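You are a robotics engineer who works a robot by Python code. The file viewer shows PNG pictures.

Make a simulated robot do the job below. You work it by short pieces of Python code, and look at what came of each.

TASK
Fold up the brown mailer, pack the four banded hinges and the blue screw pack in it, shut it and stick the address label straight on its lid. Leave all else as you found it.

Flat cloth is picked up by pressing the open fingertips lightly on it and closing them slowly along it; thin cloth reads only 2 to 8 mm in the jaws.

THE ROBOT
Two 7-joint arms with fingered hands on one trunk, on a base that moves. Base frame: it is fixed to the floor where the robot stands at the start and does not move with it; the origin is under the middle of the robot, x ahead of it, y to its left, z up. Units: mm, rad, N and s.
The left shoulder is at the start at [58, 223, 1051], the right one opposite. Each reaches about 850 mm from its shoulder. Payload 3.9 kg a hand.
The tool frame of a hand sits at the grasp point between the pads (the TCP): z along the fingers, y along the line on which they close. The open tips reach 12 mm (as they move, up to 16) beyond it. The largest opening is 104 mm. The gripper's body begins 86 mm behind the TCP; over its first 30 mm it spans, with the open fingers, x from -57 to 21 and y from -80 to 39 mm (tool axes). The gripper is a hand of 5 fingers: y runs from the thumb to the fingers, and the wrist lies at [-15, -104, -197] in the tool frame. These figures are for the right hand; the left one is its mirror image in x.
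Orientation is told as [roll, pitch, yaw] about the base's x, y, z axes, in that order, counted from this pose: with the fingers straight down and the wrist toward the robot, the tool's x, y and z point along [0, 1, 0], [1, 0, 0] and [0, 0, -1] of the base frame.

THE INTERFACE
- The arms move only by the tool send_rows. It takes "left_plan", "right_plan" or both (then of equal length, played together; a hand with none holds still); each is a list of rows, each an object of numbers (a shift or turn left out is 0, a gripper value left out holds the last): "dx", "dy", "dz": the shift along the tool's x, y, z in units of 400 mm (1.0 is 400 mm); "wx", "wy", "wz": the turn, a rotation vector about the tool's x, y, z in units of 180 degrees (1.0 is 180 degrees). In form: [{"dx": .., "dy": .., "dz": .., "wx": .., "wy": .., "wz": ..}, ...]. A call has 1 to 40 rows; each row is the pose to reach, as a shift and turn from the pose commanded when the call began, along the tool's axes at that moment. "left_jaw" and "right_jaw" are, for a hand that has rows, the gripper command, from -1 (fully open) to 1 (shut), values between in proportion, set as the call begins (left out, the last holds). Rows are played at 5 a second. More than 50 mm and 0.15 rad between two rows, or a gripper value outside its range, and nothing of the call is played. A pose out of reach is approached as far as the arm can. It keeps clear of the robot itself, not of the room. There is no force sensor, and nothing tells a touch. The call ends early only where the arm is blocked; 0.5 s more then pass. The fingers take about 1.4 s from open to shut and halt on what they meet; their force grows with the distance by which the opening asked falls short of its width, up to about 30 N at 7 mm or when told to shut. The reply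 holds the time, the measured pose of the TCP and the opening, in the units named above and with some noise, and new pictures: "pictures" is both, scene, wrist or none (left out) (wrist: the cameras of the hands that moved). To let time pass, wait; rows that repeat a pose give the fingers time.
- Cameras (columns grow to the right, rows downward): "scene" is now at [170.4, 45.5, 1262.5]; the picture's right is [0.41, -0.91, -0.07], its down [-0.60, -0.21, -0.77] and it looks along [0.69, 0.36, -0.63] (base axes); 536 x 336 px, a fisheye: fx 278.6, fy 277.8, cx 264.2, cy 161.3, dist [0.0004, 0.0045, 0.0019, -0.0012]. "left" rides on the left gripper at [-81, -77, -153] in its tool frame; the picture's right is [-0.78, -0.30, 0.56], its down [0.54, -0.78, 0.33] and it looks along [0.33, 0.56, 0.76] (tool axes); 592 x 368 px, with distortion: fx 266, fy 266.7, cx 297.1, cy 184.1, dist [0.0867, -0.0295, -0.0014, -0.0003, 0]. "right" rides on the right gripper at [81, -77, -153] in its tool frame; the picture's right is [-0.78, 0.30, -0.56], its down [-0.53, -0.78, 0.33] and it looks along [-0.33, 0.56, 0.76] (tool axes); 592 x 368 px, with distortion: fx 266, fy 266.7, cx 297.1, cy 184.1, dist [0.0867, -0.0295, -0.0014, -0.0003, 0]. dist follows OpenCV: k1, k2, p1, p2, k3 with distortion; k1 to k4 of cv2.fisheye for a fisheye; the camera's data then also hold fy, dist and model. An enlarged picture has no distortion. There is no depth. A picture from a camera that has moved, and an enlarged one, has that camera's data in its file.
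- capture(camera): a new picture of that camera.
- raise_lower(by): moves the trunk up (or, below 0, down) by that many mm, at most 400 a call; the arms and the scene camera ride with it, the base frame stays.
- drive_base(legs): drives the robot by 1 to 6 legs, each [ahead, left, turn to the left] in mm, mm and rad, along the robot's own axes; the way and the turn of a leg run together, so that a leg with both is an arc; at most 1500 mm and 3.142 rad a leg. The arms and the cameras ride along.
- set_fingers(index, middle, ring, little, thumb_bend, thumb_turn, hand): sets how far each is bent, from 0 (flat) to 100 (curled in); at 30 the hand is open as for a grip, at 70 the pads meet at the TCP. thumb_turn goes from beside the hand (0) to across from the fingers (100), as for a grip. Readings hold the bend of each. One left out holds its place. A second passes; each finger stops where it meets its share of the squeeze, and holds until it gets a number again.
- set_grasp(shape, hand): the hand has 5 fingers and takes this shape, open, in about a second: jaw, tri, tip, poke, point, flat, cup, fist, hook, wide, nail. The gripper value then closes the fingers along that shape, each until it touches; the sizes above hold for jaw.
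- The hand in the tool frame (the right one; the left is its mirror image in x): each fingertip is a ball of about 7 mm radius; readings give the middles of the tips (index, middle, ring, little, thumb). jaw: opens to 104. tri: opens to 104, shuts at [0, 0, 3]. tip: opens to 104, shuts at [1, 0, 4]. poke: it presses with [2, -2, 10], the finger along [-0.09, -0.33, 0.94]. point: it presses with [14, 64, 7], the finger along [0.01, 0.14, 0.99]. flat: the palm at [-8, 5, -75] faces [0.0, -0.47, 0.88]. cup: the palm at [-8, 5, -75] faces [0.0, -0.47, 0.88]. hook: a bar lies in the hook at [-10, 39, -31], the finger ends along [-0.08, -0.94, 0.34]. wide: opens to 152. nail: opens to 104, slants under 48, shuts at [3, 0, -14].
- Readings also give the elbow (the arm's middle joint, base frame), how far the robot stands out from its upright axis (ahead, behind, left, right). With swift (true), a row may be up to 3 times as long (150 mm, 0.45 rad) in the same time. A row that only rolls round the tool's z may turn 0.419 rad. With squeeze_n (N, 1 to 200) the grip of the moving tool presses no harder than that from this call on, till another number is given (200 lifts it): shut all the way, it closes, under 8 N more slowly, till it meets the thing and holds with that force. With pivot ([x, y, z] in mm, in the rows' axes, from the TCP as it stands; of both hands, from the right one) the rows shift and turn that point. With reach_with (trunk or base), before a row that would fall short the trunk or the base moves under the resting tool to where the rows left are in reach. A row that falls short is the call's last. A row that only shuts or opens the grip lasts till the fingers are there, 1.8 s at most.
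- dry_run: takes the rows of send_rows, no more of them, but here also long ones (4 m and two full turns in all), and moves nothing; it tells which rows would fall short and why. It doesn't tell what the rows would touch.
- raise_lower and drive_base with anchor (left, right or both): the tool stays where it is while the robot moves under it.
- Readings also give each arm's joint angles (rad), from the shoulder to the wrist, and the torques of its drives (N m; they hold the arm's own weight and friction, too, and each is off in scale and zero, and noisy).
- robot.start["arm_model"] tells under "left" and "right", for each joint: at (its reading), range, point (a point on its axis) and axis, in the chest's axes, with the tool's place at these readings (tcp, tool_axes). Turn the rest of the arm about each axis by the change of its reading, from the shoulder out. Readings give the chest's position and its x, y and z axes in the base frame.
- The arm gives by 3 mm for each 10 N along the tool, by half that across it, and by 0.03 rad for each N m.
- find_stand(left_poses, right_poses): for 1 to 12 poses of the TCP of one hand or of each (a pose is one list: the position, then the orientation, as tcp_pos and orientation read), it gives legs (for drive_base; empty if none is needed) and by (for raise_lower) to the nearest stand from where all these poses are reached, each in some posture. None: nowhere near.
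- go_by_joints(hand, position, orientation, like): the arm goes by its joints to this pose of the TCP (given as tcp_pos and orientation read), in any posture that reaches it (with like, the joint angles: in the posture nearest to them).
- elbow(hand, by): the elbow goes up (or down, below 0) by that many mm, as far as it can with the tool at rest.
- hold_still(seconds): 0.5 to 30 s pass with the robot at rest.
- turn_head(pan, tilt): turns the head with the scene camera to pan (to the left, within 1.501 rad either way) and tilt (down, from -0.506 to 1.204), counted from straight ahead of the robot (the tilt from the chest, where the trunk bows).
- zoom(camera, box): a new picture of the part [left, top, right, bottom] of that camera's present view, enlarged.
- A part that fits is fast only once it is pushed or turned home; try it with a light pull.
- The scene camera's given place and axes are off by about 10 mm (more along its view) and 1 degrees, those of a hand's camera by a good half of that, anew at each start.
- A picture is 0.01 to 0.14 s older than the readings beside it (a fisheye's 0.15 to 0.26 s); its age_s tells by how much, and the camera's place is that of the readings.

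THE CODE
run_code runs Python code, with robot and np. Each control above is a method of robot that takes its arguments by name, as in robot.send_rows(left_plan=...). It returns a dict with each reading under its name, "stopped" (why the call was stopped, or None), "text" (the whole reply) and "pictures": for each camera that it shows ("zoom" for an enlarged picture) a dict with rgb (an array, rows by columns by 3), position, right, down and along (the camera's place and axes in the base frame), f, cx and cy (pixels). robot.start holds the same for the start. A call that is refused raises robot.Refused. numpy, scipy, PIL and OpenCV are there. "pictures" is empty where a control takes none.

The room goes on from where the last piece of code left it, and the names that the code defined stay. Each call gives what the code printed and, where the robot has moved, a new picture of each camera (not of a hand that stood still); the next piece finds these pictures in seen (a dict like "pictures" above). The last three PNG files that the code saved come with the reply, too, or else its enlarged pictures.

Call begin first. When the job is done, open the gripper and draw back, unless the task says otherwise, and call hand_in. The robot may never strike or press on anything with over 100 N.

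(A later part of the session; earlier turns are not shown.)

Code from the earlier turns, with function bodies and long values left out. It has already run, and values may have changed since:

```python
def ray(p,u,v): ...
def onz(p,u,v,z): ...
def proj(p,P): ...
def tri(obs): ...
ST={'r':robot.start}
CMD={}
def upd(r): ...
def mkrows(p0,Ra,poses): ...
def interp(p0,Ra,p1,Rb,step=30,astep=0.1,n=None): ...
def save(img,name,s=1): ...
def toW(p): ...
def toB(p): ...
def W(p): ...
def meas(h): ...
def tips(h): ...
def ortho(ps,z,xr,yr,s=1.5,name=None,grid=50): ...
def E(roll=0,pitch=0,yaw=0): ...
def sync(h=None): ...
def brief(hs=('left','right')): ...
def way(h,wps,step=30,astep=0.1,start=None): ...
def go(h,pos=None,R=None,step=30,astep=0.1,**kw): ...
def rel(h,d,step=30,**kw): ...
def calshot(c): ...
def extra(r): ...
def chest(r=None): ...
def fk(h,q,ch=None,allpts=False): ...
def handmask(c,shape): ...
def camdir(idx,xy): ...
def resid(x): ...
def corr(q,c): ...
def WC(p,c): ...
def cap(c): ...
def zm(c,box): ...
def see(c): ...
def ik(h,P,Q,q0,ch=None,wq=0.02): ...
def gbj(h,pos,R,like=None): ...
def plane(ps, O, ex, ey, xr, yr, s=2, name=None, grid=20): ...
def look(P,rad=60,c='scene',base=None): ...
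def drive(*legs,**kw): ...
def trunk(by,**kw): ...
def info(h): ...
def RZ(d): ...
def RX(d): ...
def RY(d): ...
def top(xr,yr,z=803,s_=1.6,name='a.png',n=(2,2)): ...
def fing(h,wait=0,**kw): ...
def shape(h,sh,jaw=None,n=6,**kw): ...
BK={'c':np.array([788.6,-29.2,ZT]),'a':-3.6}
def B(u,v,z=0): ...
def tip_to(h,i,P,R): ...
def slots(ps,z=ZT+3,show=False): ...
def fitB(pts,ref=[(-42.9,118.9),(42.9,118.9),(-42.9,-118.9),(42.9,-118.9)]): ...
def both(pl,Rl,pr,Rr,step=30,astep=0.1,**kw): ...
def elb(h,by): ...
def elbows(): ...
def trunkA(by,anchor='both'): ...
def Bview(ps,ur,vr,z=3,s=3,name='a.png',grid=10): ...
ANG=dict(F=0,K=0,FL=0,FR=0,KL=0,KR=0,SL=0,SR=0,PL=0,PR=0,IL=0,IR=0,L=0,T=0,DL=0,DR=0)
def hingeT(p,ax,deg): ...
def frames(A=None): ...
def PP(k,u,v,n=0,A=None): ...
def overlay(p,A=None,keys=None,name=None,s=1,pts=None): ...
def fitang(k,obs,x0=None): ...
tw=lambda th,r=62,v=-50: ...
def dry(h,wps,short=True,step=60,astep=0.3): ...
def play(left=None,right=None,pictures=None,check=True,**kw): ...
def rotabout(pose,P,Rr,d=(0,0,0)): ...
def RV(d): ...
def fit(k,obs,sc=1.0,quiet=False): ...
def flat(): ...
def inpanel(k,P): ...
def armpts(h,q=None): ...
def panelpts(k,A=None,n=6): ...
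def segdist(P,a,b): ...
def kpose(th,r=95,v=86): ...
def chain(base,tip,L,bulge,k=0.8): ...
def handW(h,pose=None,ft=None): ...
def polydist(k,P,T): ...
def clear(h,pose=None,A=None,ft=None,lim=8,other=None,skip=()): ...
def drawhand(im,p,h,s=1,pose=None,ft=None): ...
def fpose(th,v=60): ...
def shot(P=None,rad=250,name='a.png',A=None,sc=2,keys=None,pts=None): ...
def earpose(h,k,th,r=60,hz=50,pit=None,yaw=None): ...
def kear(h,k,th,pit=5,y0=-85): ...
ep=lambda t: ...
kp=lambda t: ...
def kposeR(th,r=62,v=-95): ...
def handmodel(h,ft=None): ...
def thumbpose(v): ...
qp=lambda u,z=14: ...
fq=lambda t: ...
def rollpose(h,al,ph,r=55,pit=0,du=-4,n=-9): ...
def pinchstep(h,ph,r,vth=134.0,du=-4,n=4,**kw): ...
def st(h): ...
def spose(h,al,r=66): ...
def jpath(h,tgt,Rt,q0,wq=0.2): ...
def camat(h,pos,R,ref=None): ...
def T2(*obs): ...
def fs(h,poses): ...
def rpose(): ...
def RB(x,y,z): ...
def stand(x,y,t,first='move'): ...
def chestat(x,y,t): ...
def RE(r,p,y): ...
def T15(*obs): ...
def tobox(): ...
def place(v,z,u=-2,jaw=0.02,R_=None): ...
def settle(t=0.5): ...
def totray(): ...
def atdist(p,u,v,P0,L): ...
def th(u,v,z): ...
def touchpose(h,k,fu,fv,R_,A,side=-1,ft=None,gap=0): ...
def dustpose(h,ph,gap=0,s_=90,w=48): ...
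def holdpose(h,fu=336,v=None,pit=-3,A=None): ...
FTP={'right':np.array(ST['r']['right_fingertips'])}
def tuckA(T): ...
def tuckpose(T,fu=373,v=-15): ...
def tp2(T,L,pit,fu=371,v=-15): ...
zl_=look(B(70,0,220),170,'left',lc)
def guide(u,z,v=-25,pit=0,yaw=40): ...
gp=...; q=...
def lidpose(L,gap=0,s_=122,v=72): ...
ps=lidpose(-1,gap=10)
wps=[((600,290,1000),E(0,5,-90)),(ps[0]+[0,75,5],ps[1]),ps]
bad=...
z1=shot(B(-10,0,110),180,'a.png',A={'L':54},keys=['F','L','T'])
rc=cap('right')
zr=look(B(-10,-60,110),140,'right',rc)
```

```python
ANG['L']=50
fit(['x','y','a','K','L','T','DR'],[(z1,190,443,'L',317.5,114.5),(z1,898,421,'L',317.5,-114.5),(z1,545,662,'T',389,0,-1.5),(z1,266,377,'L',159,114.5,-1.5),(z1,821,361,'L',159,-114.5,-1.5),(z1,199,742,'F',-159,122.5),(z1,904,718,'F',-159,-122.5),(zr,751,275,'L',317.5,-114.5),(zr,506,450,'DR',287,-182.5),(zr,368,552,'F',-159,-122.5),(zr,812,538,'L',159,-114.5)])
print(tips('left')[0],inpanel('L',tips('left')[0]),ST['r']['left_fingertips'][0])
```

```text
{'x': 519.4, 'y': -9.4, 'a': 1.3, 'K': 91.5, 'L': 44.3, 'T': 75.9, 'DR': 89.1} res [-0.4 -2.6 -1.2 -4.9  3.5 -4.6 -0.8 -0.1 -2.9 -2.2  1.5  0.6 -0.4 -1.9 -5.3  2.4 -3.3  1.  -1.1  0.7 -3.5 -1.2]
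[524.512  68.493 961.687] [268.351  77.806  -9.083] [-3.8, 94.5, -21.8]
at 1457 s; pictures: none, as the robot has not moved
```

```python
ANG.update(K=91,L=45,T=75,DL=90,DR=90)
def tpush(L,T,gap=0,fu=368,v=-3,pit=-10,yaw=8):
    R_=E(0,pit,yaw+BK['a']); return PP('T',fu,v,-8.8-gap,{'L':L,'T':T})-R_@FTP['right'][0],R_
for yaw in (8,18):
  q=ST['r']['right_joint angles']
  for L,T,g in ((56,75,25),(56,75,0),(56,90,0),(56,107,0),(62,107,0),(66,106,0)):
    ps=tpush(L,T,g,yaw=yaw); q,e1,e2=ik('right',*ps,q)
    print(yaw,L,T,inpanel('B',ps[0]+ps[1]@FTP['right'][0]).round(1),inpanel('B',PP('T',389,0,-1.5,{'L':L,'T':T})).round(1),clear('right',ps,{'L':L,'T':T},lim=6,other=(lidpose(L+4),None)),q.round(2),round(e1),[a.round() for a in armpts('right',q)[1:]])
wps=[((385,-130,985),E(0,-5,25)),tpush(56,75,25),tpush(56,107),tpush(66,106)]
print(dry('right',wps))
```

```text
8 56 75 [-113.4   -3.   155.6] [-107.4    0.   117.6] [] [ 0.08  0.25 -1.04  2.48 -0.45 -1.74  0.73] 0 [array([  97., -302.,  909.]), array([ 186.,  -77., 1092.])]
8 56 75 [-96.7  -3.  137.1] [-107.4    0.   117.6] [('T', 'index3', 0)] [ 0.09  0.28 -1.01  2.41 -0.41 -1.66  0.76] 0 [array([  99., -310.,  911.]), array([ 203.,  -77., 1073.])]
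8 56 90 [-88.2  -3.  126.8] [-93.5   0.  105.2] [('T', 'index3', 0)] [ 0.09  0.29 -0.99  2.37 -0.39 -1.61  0.77] 0 [array([ 100., -314.,  912.]), array([ 211.,  -76., 1063.])]
8 56 107 [-75.7  -3.  118.2] [-74.4   0.   96. ] [('T', 'index3', 0)] [ 0.1   0.3  -0.97  2.33 -0.36 -1.57  0.78] 0 [array([ 105., -316.,  913.]), array([ 224.,  -76., 1054.])]
8 62 107 [-79.   -3.  101.7] [-75.5   0.   79.8] [('T', 'index3', 0)] [ 0.08  0.32 -0.99  2.3  -0.38 -1.52  0.81] 0 [array([  96., -323.,  913.]), array([ 220.,  -76., 1038.])]
8 66 106 [-81.2  -3.   90.9] [-76.5   0.   69.1] [('F', 'index3', 4), ('T', 'index3', 0)] [ 0.06  0.33 -0.99  2.28 -0.4  -1.48  0.83] 0 [array([  91., -327.,  914.]), array([ 218.,  -76., 1027.])]
18 56 75 [-113.4   -3.   155.6] [-107.4    0.   117.6] [] [ 0.48  0.49 -1.26  2.49 -0.09 -1.76  1.  ] 6 [array([ 204., -373.,  965.]), array([ 207.,  -99., 1094.])]
18 56 75 [-96.7  -3.  137.1] [-107.4    0.   117.6] [('T', 'index3', 0)] [ 0.45  0.57 -1.25  2.46 -0.1  -1.58  1.03] 0 [array([ 192., -399.,  973.]), array([ 217., -114., 1073.])]
18 56 90 [-88.2  -3.  126.8] [-93.5   0.  105.2] [('T', 'index3', 0)] [ 0.45  0.58 -1.25  2.42 -0.09 -1.53  1.04] 0 [array([ 191., -402.,  974.]), array([ 225., -114., 1063.])]
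18 56 107 [-75.7  -3.  118.2] [-74.4   0.   96. ] [('T', 'index3', 0)] [ 0.46  0.59 -1.24  2.37 -0.07 -1.48  1.04] 0 [array([ 193., -403.,  976.]), array([ 238., -113., 1054.])]
18 62 107 [-79.   -3.  101.7] [-75.5   0.   79.8] [('T', 'index3', 0)] [ 0.43  0.6  -1.26  2.34 -0.12 -1.43  1.05] 0 [array([ 185., -406.,  974.]), array([ 234., -114., 1038.])]
18 66 106 [-81.2  -3.   90.9] [-76.5   0.   69.1] [('F', 'index3', 4), ('T', 'index3', 0)] [ 0.41  0.6  -1.27  2.32 -0.14 -1.4   1.07] 0 [array([ 180., -407.,  973.]), array([ 232., -114., 1027.])]
[8] right hand would fall short: row 3, 4, 5, 6, 7 (row 3: joint 4 at its end (1 is at the shoulder); short by 12.0 mm and 0.035 rad; another posture of the arm reaches the last pose; with reach_with the robot looks for a place from which the rows are in reach)
at 1457 s; pictures: scene
```

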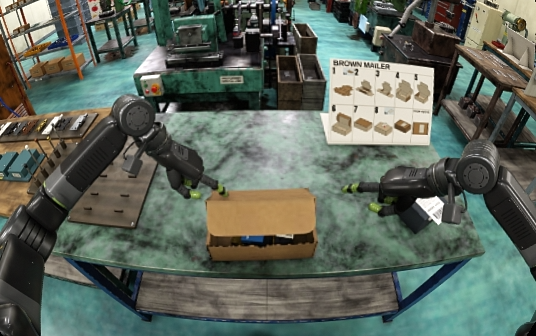

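```python
cl=CMD['left']
go('right',(470,-250,1000),E(0,-5,40))
drive([-110,0,0],anchor='left'); print(meas('left')[0]-cl[0]); CMD['left']=CMD['left']; brief(); elbows()
wps=[((385,-130,1000),E(0,-5,22)),tpush(56,75,25),tpush(56,107),tpush(66,106)]
print(dry('right',wps)); print(dry('left',[lidpose(60),lidpose(89)]))
z1=shot(B(-10,0,110),180,'a.png',keys=['F','L','T'])
```

```text
robot at [-53.884  -9.653] -0.0030000000000000027
[ 2.53   0.55  -0.703]
left: p=[518.6 163.5 965. ] ori=[ -0.3  15.1 -82.2] err=[0. 0. 0.] aerr=[0. 0. 0.] w=51.2 bend=[1.0, 100.0, 100.0, 100.0, 98.0, 88.0]
right: p=[ 363.3 -250.1  999.8] ori=[-0.1 -5.  40.1] err=[0. 0. 0.] aerr=[0. 0. 0.] w=51.4 bend=[0.0, 100.0, 100.0, 100.0, 97.0, 87.0]
elbows [ 248.  327. 1132.] [  50. -515. 1086.]
[8] every row is in reach
[2] every row is in reach
at 1464 s; pictures: scene, right, left, a.png
```

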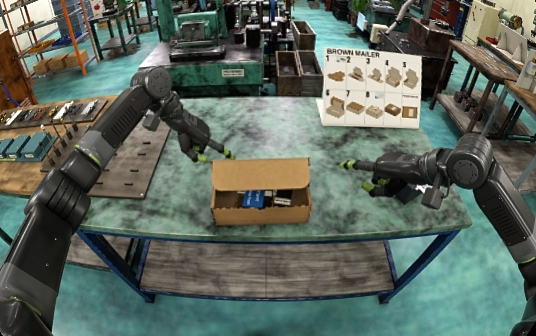

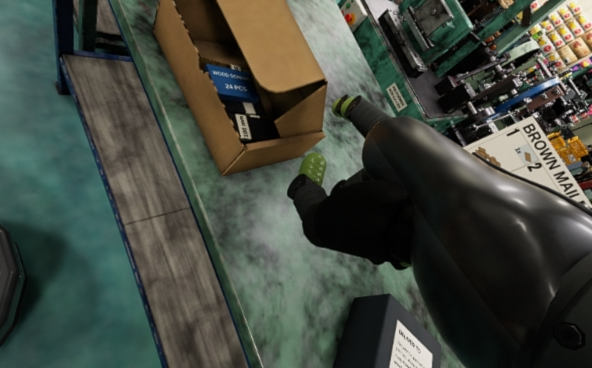

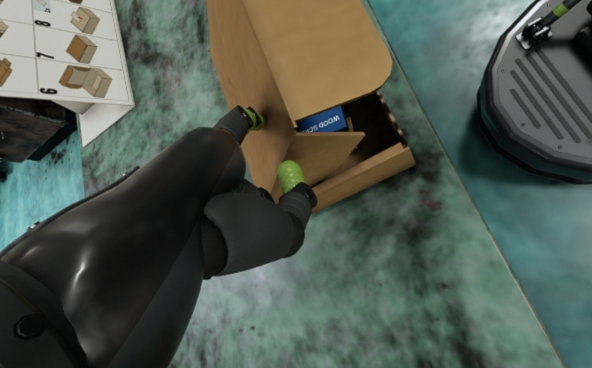

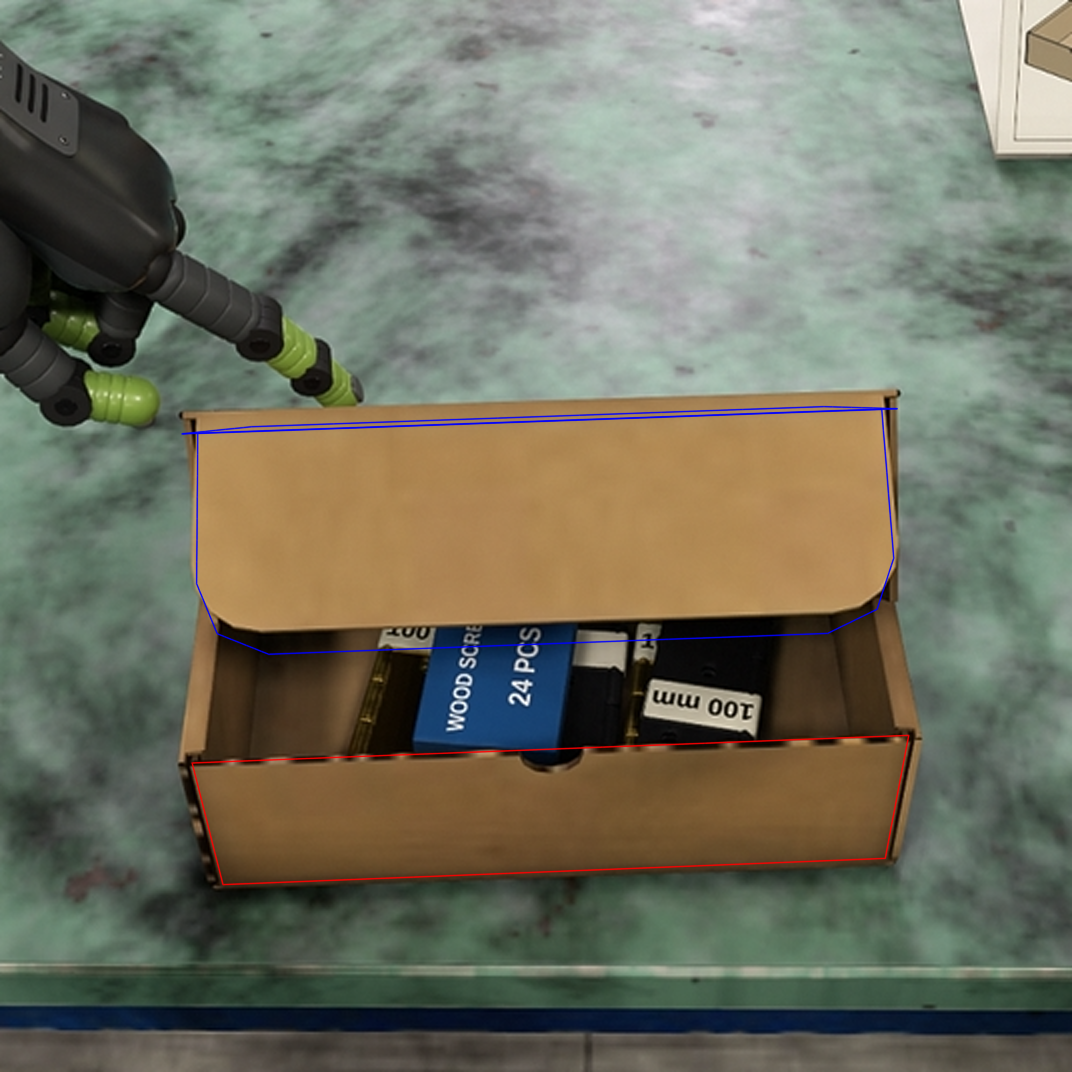

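```python
play(left=[lidpose(L) for L in (50,52,54,56,58,60)]); settle(0.5); print(inpanel('B',tips('left')[0]),ST['r']['left_fingertips'][0])
play(right=way('right',[((385,-130,1000),E(0,-5,22)),tpush(56,75,30)])); settle(0.6); brief(); elbows()
ANG['L']=56
z1=shot(B(-40,0,110),170,'a.png',keys=['F','L','T'])
lc=cap('left'); zl_=look(B(-70,70,110),100,'left',lc); zl_['sc']=2; overlay(zl_,keys=['F','T','DL'],name='b.png',s=2);
```

```text
[-17.8    79.319 145.63 ] [-6.0, 91.1, -19.1]
left: p=[489.5 162.6 950.7] ori=[  0.3  15.9 -80.2] err=[-1.   0.7  0.2] aerr=[-0.4 -0.4 -0.1] w=50.0 bend=[0.0, 100.0, 100.0, 100.0, 98.0, 88.0]
right: p=[315.7 -41.1 920.3] ori=[ -0.  -10.    9.5] err=[ 0.3 -0.8  0.8] aerr=[ 0.  -0.   0.2] w=51.5 bend=[0.0, 100.0, 100.0, 100.0, 97.0, 87.0]
elbows [ 232.  351. 1116.] [ 111. -338.  959.]
at 1471 s; pictures: scene, right, left, a.png, b.png
```

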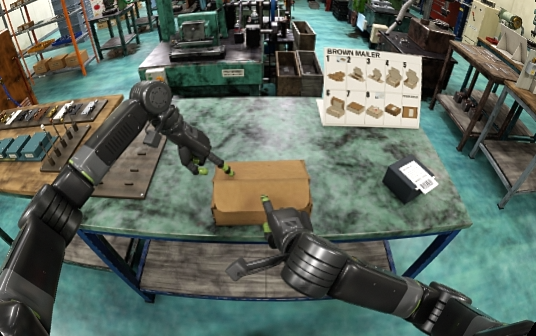

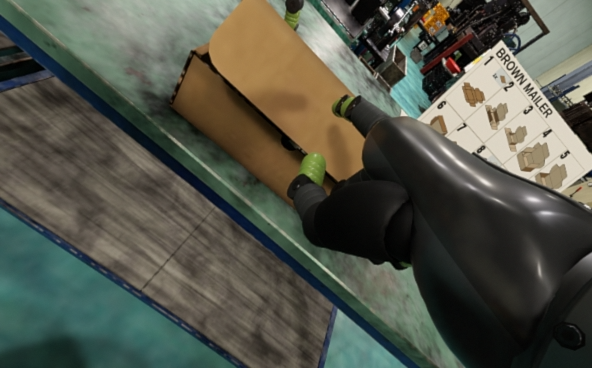

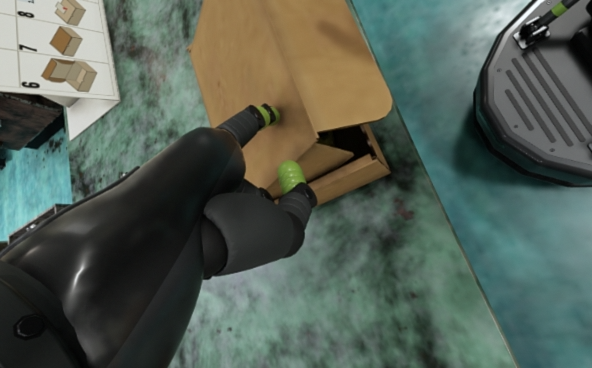

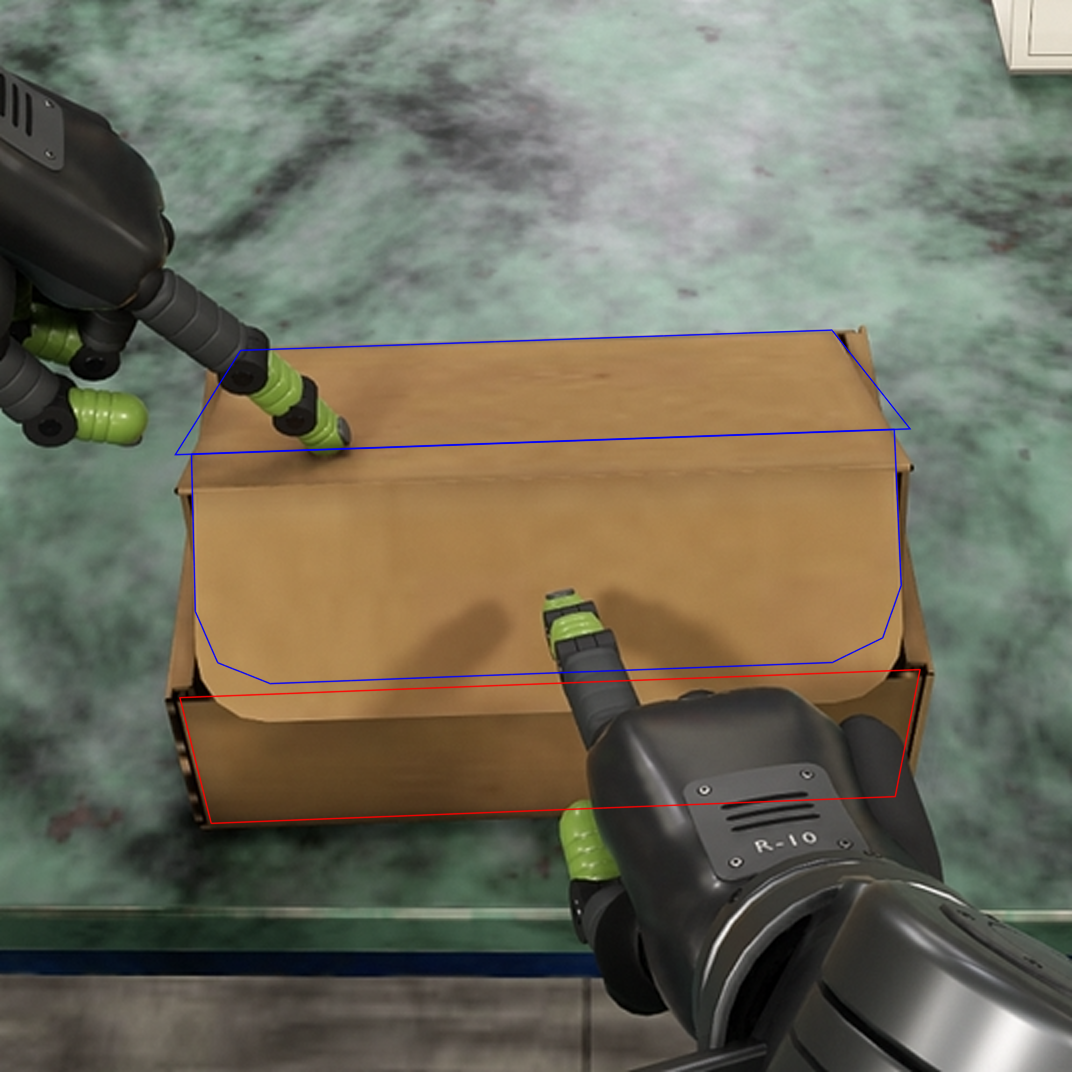

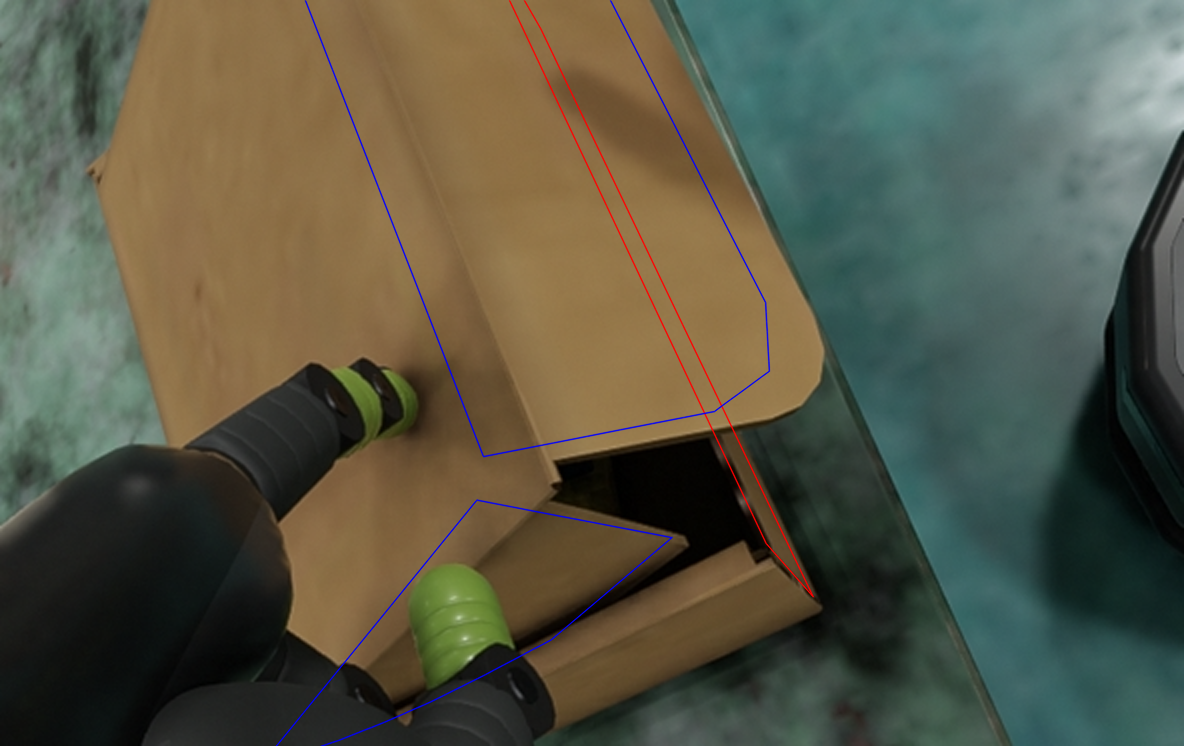

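```python
fit(['x','y','a','K','L','T'],[(z1,177,491,'L',317.5,114.5),(z1,912,468,'L',317.5,-114.5),(z1,400,718,'T',389,43,-1.5),(z1,268,721,'T',389,87,-1.5),(z1,834,333,'L',159,-114.5,-1.5),(z1,177,698,'F',-159,122.5),(z1,921,673,'F',-159,-122.5),(zl_,556,486,'L',317.5,114.5),(zl_,812,305,'T',389,87,-1.5),(zl_,686,541,'DL',287,182.5),(zl_,768,552,'F',-159,122.5),(zl_,103,172,'L',159,-114.5)])
print(inpanel('B',PP('T',389,0,-1.5))+[0,0,1.5],inpanel('B',PP('T',317.5,0))+[0,0,1.5])
X,e=T2((z1,177,491),(zl_,556,486)); print(inpanel('B',X)+[0,0,1.5],e)
X,e=T2((z1,177,698),(zl_,768,552)); print(inpanel('B',X)+[0,0,1.5],e)
overlay(zl_,keys=['F','T','DL','L'],name='b.png',s=2);
```

```text
{'x': 518.1, 'y': -9.4, 'a': 0.4, 'K': 92.1, 'L': 58.9, 'T': 71.3} res [-1.5  0.2 -1.7  2.7  4.1 -0.1 -1.2  0.2  1.   0.6 -0.7 -1.1 -1.9  2.  -3.5 -3.1  0.2  0.1  2.6  2.7 -1.2 -1.8  0.6  4.2]
[-114.433   -0.     109.196] [-60.559  -0.    156.23 ]
[-59.972 114.591 154.447] [1.1, 1.1]
[-82.153 122.711  77.529] [0.4, 0.4]
at 1471 s; pictures: b.png
```

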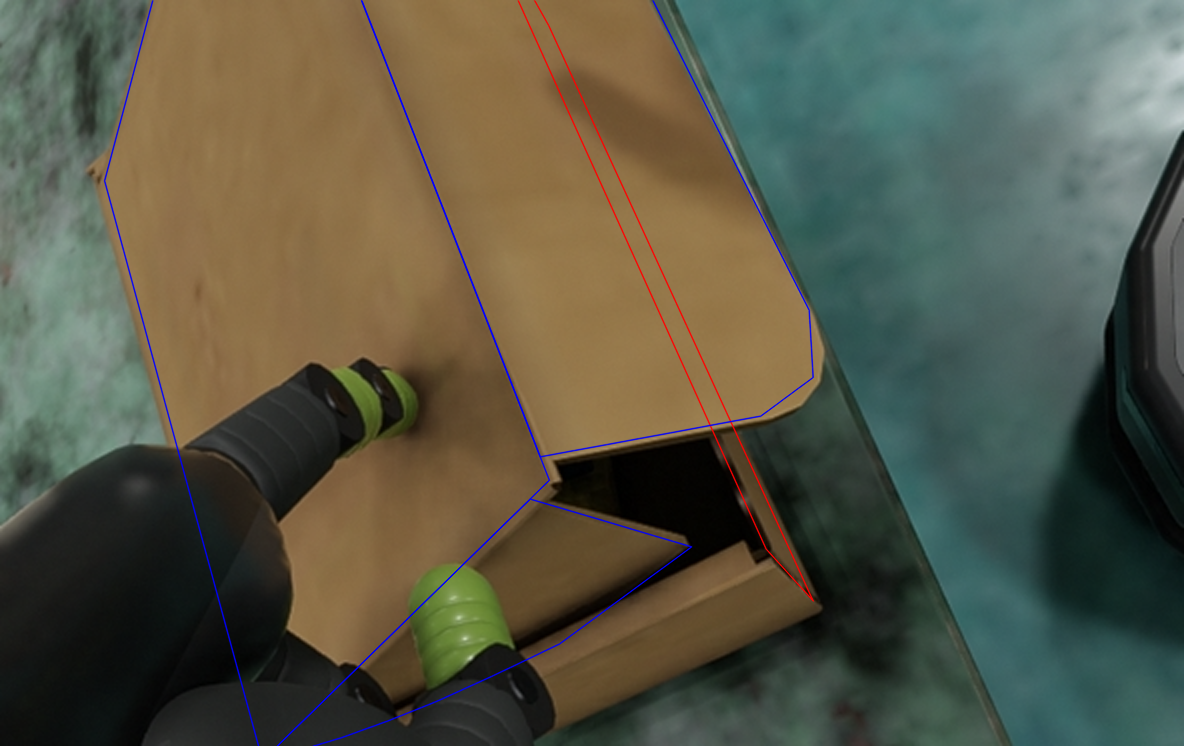

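```python
pl60=CMD['left']
ANG.update(K=91); d=lidpose(58.5)[0]-lidpose(60)[0]; ANG.update(K=92.1,L=57.5)
rel('left',d); settle(0.5)
play(right=way('right',[tpush(57.5,71,12),tpush(57.5,71,0)],step=10)+[tpush(57.5,T) for T in range(75,111,5)]); settle(0.7)
print(inpanel('B',tips('right')[0])+[0,0,1.5],ST['r']['right_fingertips'][0],inpanel('B',CMD['right'][0]+CMD['right'][1]@FTP['right'][0])+[0,0,1.5])
ANG['T']=110
z1=shot(B(-40,0,110),170,'a.png',keys=['F','T'])
lc=cap('left'); zl_=look(B(-70,70,110),100,'left',lc); zl_['sc']=2; overlay(zl_,keys=['F','T'],name='b.png',s=2);
```

```text
[-73.584   0.576 121.048] [13.2, 102.4, -34.6] [-76.338  -3.    111.572]
at 1477 s; pictures: scene, right, left, a.png, b.png
```

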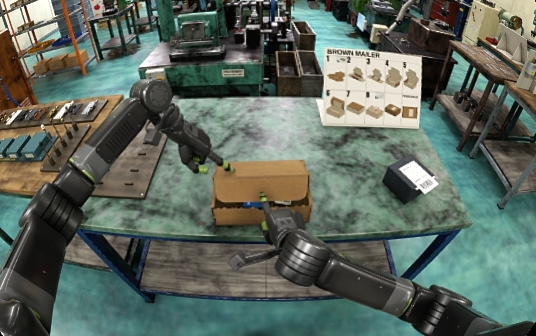

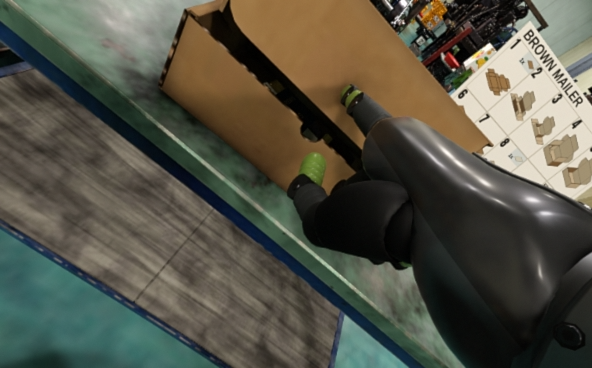

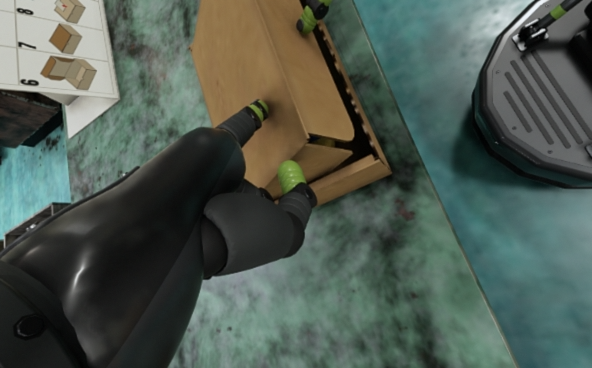

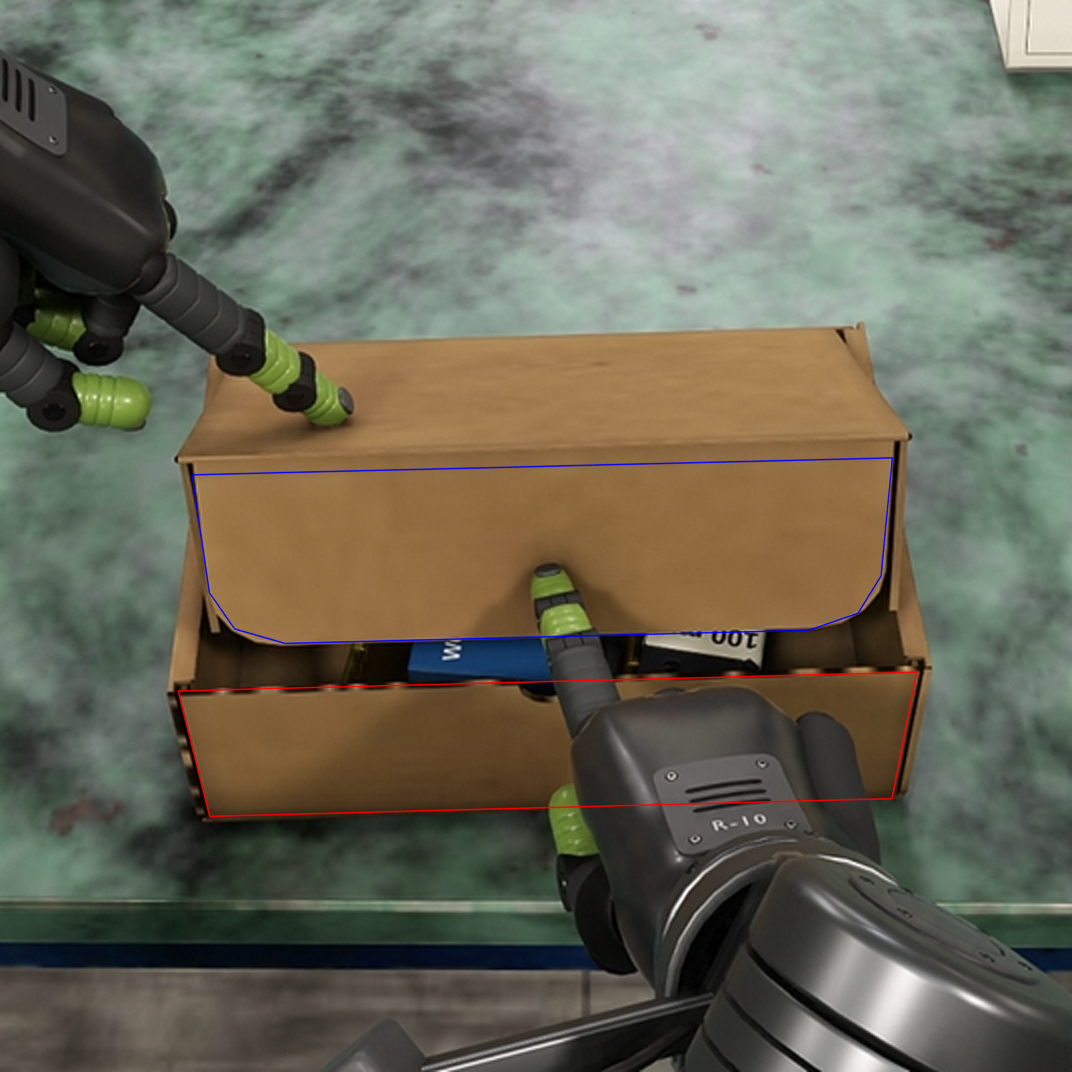

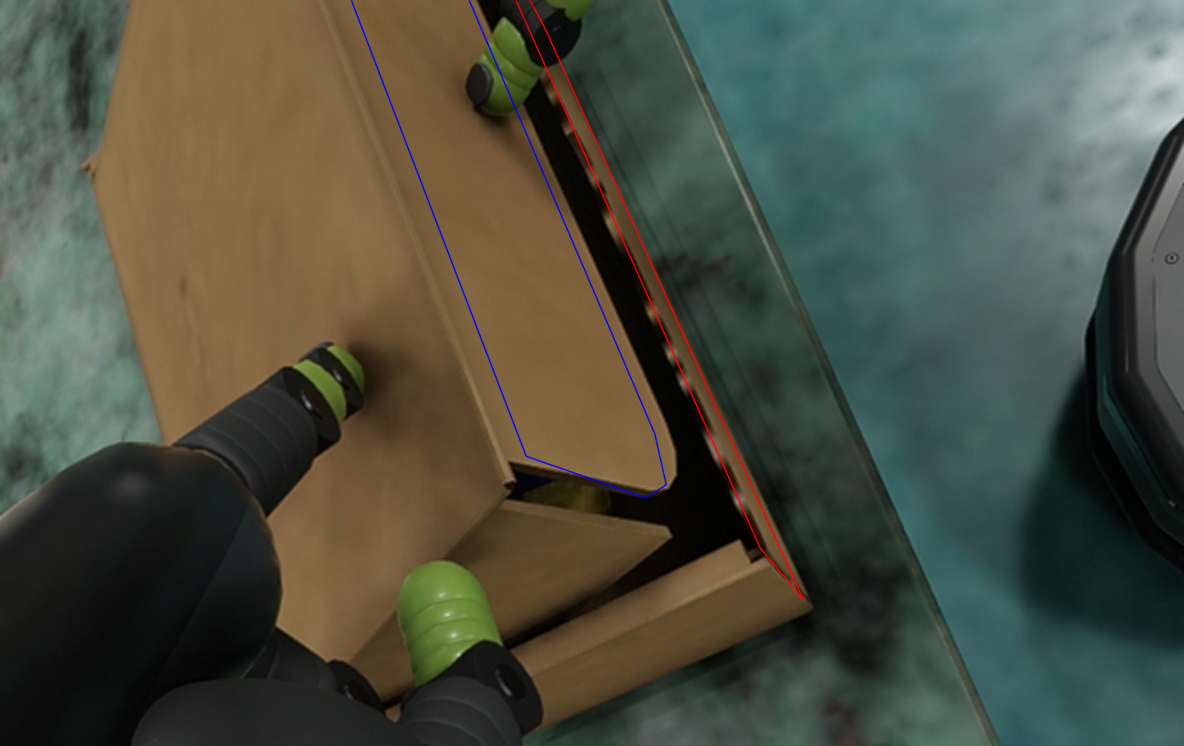

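```python
fit(['x','y','a','K','L','T'],[(z1,177,460,'L',317.5,114.5),(z1,909,437,'L',317.5,-114.5),(z1,284,644,'T',389,87,-1.5),(z1,810,630,'T',389,-87,-1.5),(z1,836,331,'L',159,-114.5,-1.5),(z1,178,693,'F',-159,122.5),(z1,919,670,'F',-159,-122.5),(zl_,510,485,'L',317.5,114.5),(zl_,670,432,'T',389,87,-1.5),(zl_,669,532,'DL',287,182.5),(zl_,762,551,'F',-159,122.5)])
print(inpanel('B',PP('T',389,0,-1.5))+[0,0,1.5],inpanel('B',PP('T',317.5,0))+[0,0,1.5],inpanel('B',PP('F',-159,0,1.5))+[0,0,1.5])
X,e=T2((z1,284,644),(zl_,670,432)); print(inpanel('B',X)+[0,0,1.5],e)
```

```text
{'x': 518.0, 'y': -9.3, 'a': 0.5, 'K': 91.0, 'L': 57.1, 'T': 106.8} res [-1.  -0.3 -0.9  2.2 -1.1 -0.7  0.1 -0.4 -0.8 -1.5 -0.2 -1.  -1.5  1.   0.7 -0.9 -3.8 -6.1  1.7  5.1 -0.6 -1.7]
[-75.026   0.     94.433] [-55.038   0.    163.098] [-80.951   0.     79.514]
[-74.019  87.819  90.529] [1.5, 1.5]
at 1477 s; pictures: none, as the robot has not moved
```

```python
def swing(h,deg,pose=None):
    p,R_=pose or CMD[h]; tip=p+R_@FTP[h][0]; H=PP('L',159,0); M=RZ(BK['a'])@RY(-deg)@RZ(-BK['a'])
    return H+M@(tip-H)-R_@FTP[h][0],R_
print(swing('right',9)[0]-CMD['right'][0],swing('left',9)[0]-CMD['left'][0])
play(left=[swing('left',d) for d in np.linspace(1.5,9.5,7)],right=[swing('right',d) for d in np.linspace(1,9,7)]); settle(0.7)
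print(inpanel('B',tips('right')[0])+[0,0,1.5],ST['r']['right_fingertips'][0],ST['r']['left_fingertips'][0])
ANG['L']=66
z1=shot(B(-40,0,90),170,'a.png',keys=['F','T'])
lc=cap('left'); zl_=look(B(-70,70,100),100,'left',lc); zl_['sc']=2; overlay(zl_,keys=['F','T'],name='b.png',s=2);
```

```text
[ -3.101  -0.026 -24.769] [ -9.578  -0.079 -16.411]
[-79.244  -4.454  85.148] [11.1, 95.1, -22.6] [-11.9, 99.5, -29.1]
at 1480 s; pictures: scene, right, left, a.png, b.png
```

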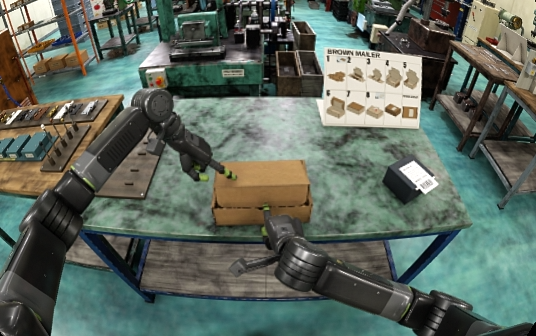

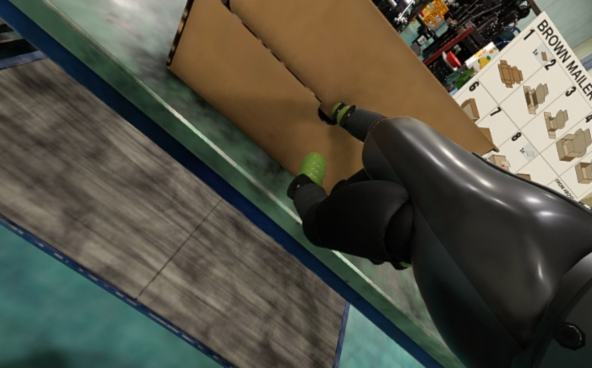

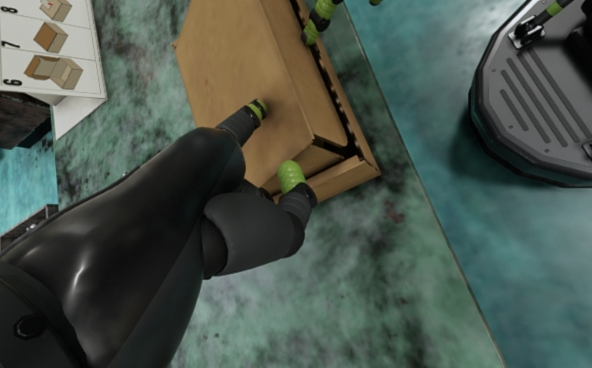

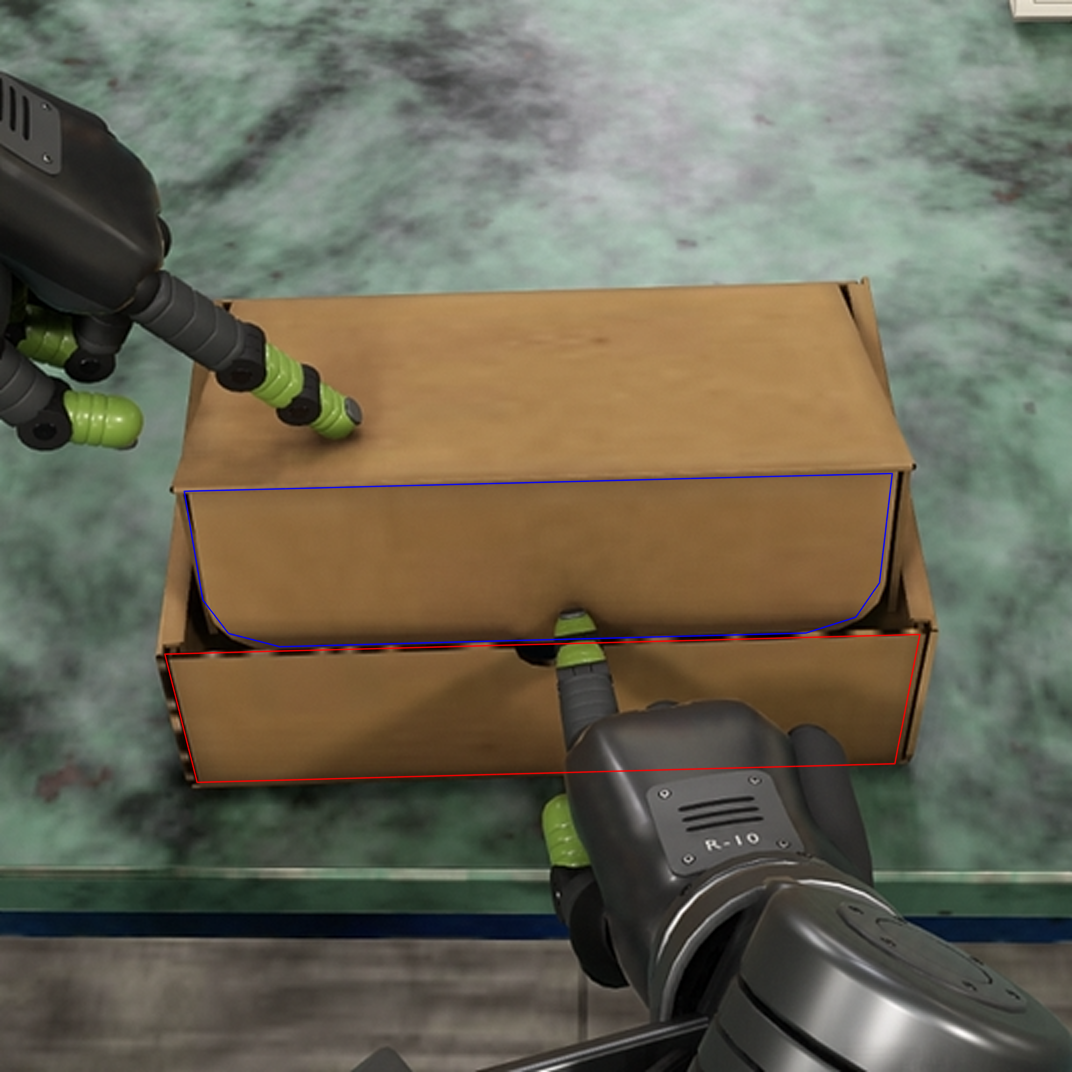

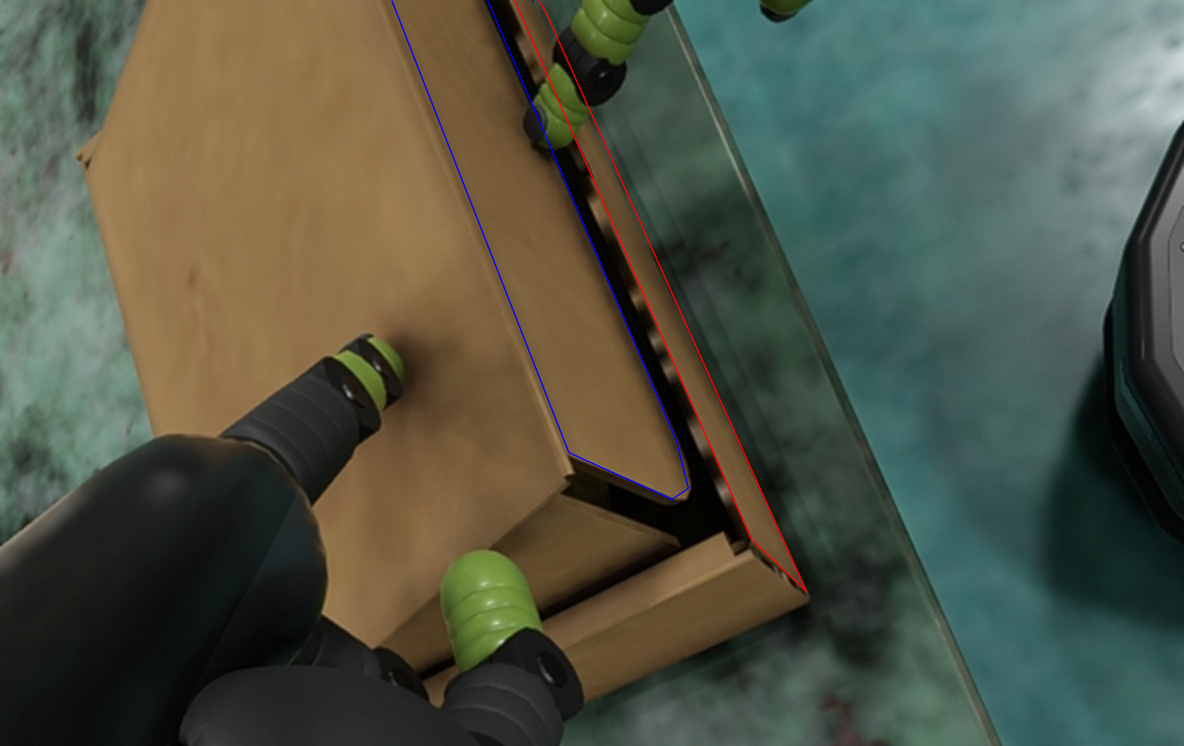

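```python
pr,Rr=CMD['right']
play(left=[swing('left',d) for d in (1.5,3,4.5,6,7)],right=[(pr+[-dx,0,dz],Rr) for dx,dz in ((0,1),(2,2),(5,3),(12,5),(25,10))]); settle(0.5)
rel('right',[-25,-20,20]); settle(0.5); print(ST['r']['left_fingertips'][0],ST['r']['left_bend'])
ANG.update(L=72,T=103)
z1=shot(B(-40,0,90),170,'a.png',keys=['F','T'])
lc=cap('left'); zl_=look(B(-70,70,100),100,'left',lc); zl_['sc']=2; overlay(zl_,keys=['F','T'],name='b.png',s=2);
```

```text
[-11.4, 96.7, -25.2] [0.0, 100.0, 100.0, 100.0, 98.0, 88.0]
at 1484 s; pictures: scene, right, left, a.png, b.png
```

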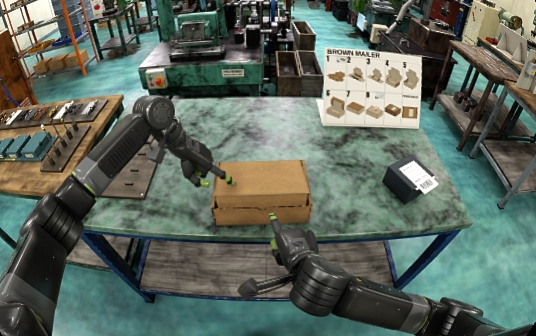

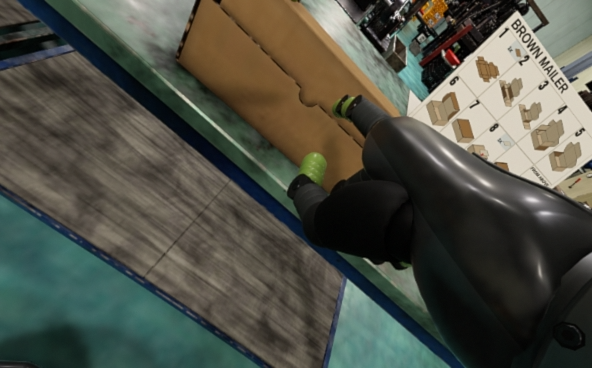

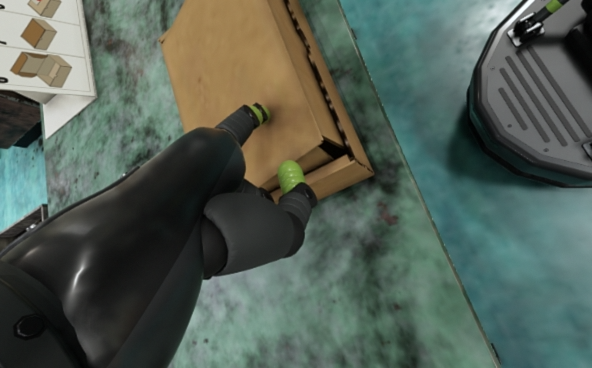

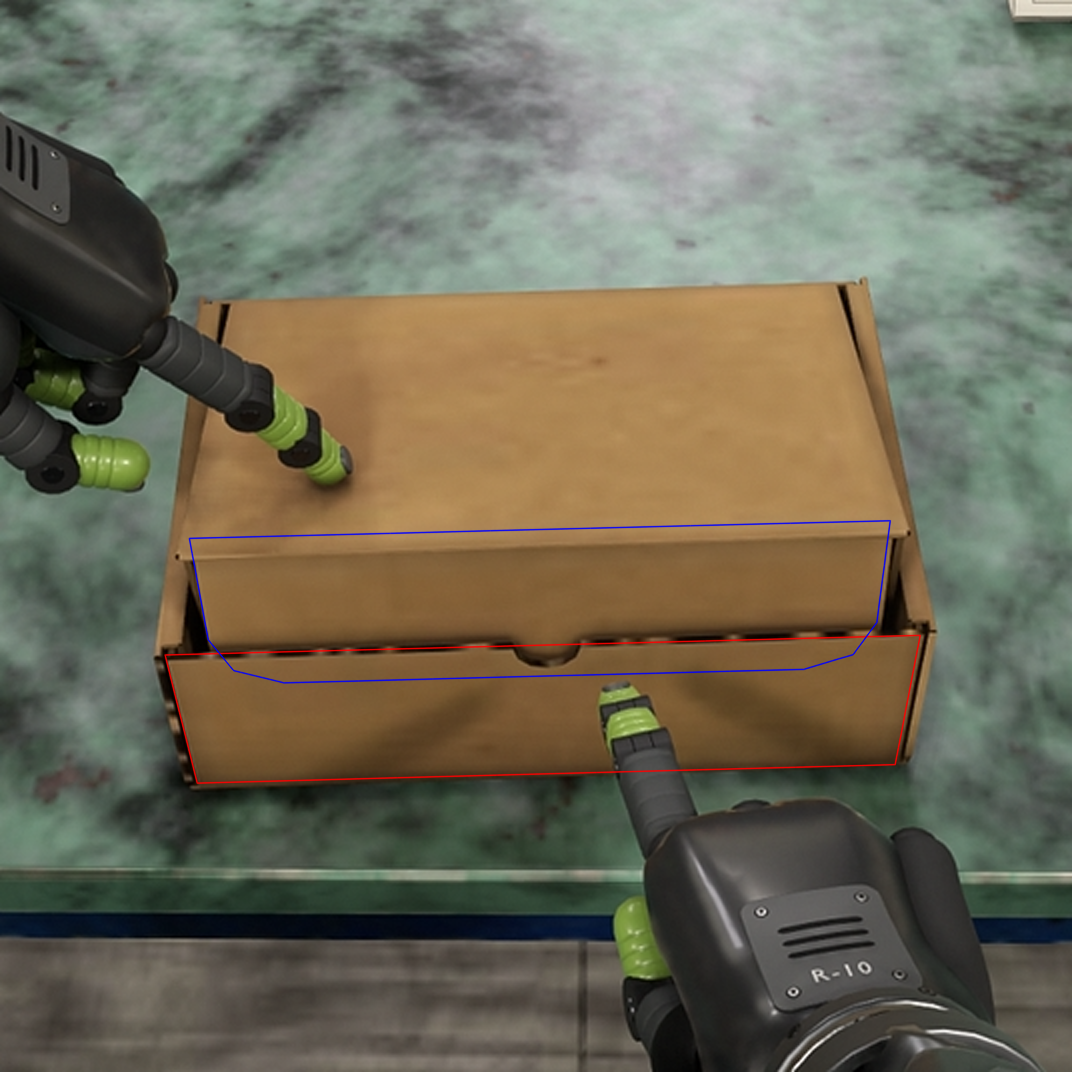

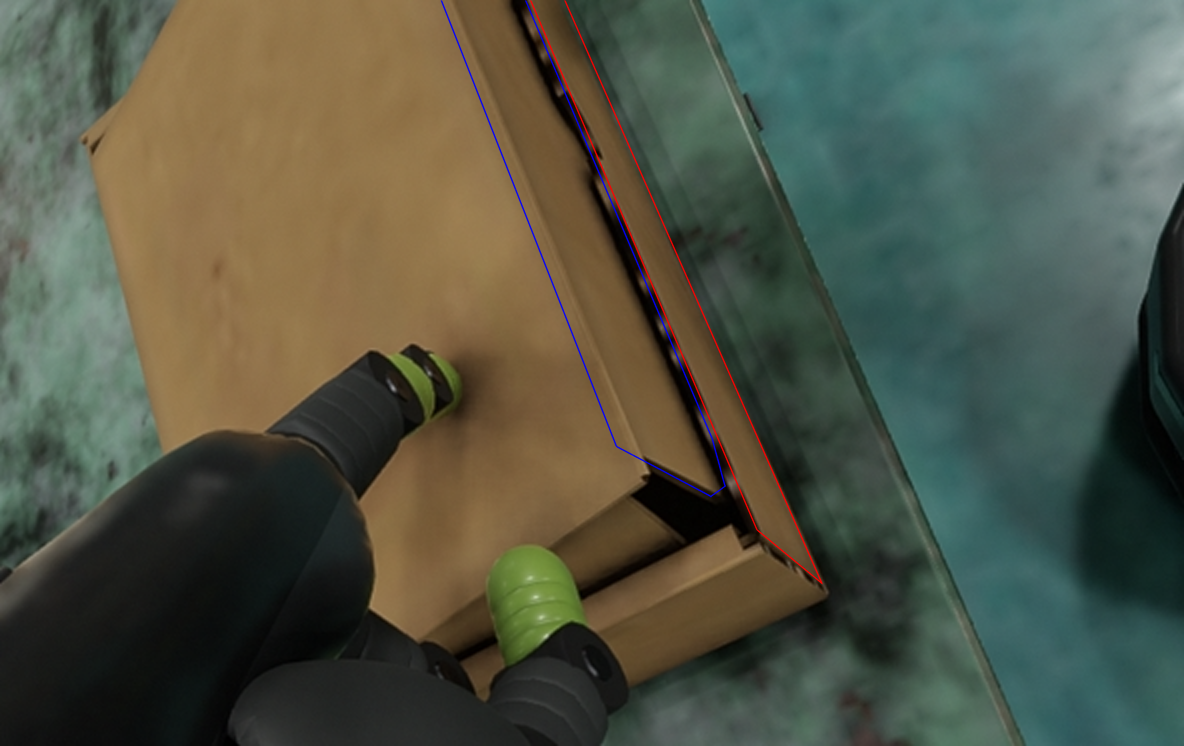

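```python
go('right',(340,-200,990),E(0,0,40))
for k in range(7):
    tz=inpanel('B',tips('left')[0])[2]+1.5
    d=min(4,(tz-87.5)/2.1)
    if d<0.3: break
    play(left=[swing('left',d/2),swing('left',d)]); settle(0.5)
    print(round(d,1),(inpanel('B',tips('left')[0])+[0,0,1.5]).round(1),(inpanel('B',tips('left')[4])+[0,0,1.5]).round(1),ST['r']['left_fingertips'][0],(meas('left')[0]-CMD['left'][0]).round(1))
    if ST['r']['left_fingertips'][0][2]<-42: break
ANG.update(L=89,T=90)
z1=shot(B(-20,0,80),170,'a.png',keys=['F'])
rc=cap('right'); zr=look(B(-20,-40,80),150,'right',rc); zr['sc']=2; overlay(zr,keys=['F','L'],name='b.png',s=2);
```

```text
4 [-37.1  70.5 112.8] [-52.  130.8 132.5] [-12.3, 96.0, -24.9] [ 0.4 -1.1  1.5]
4 [-36.8  72.5 102.8] [-54.6 132.1 123.3] [-9.5, 96.1, -24.2] [-0.6  0.3  0.8]
4 [-38.5  71.4  95.2] [-53.8 131.4 115.6] [-11.9, 96.0, -24.2] [ 1.7 -0.4  1.4]
3.7 [-38.4  71.1  86.7] [-55.7 132.  105.7] [-10.0, 96.8, -26.0] [ 0.4  0.2 -0.7]
at 1493 s; pictures: scene, right, left, a.png, b.png
```

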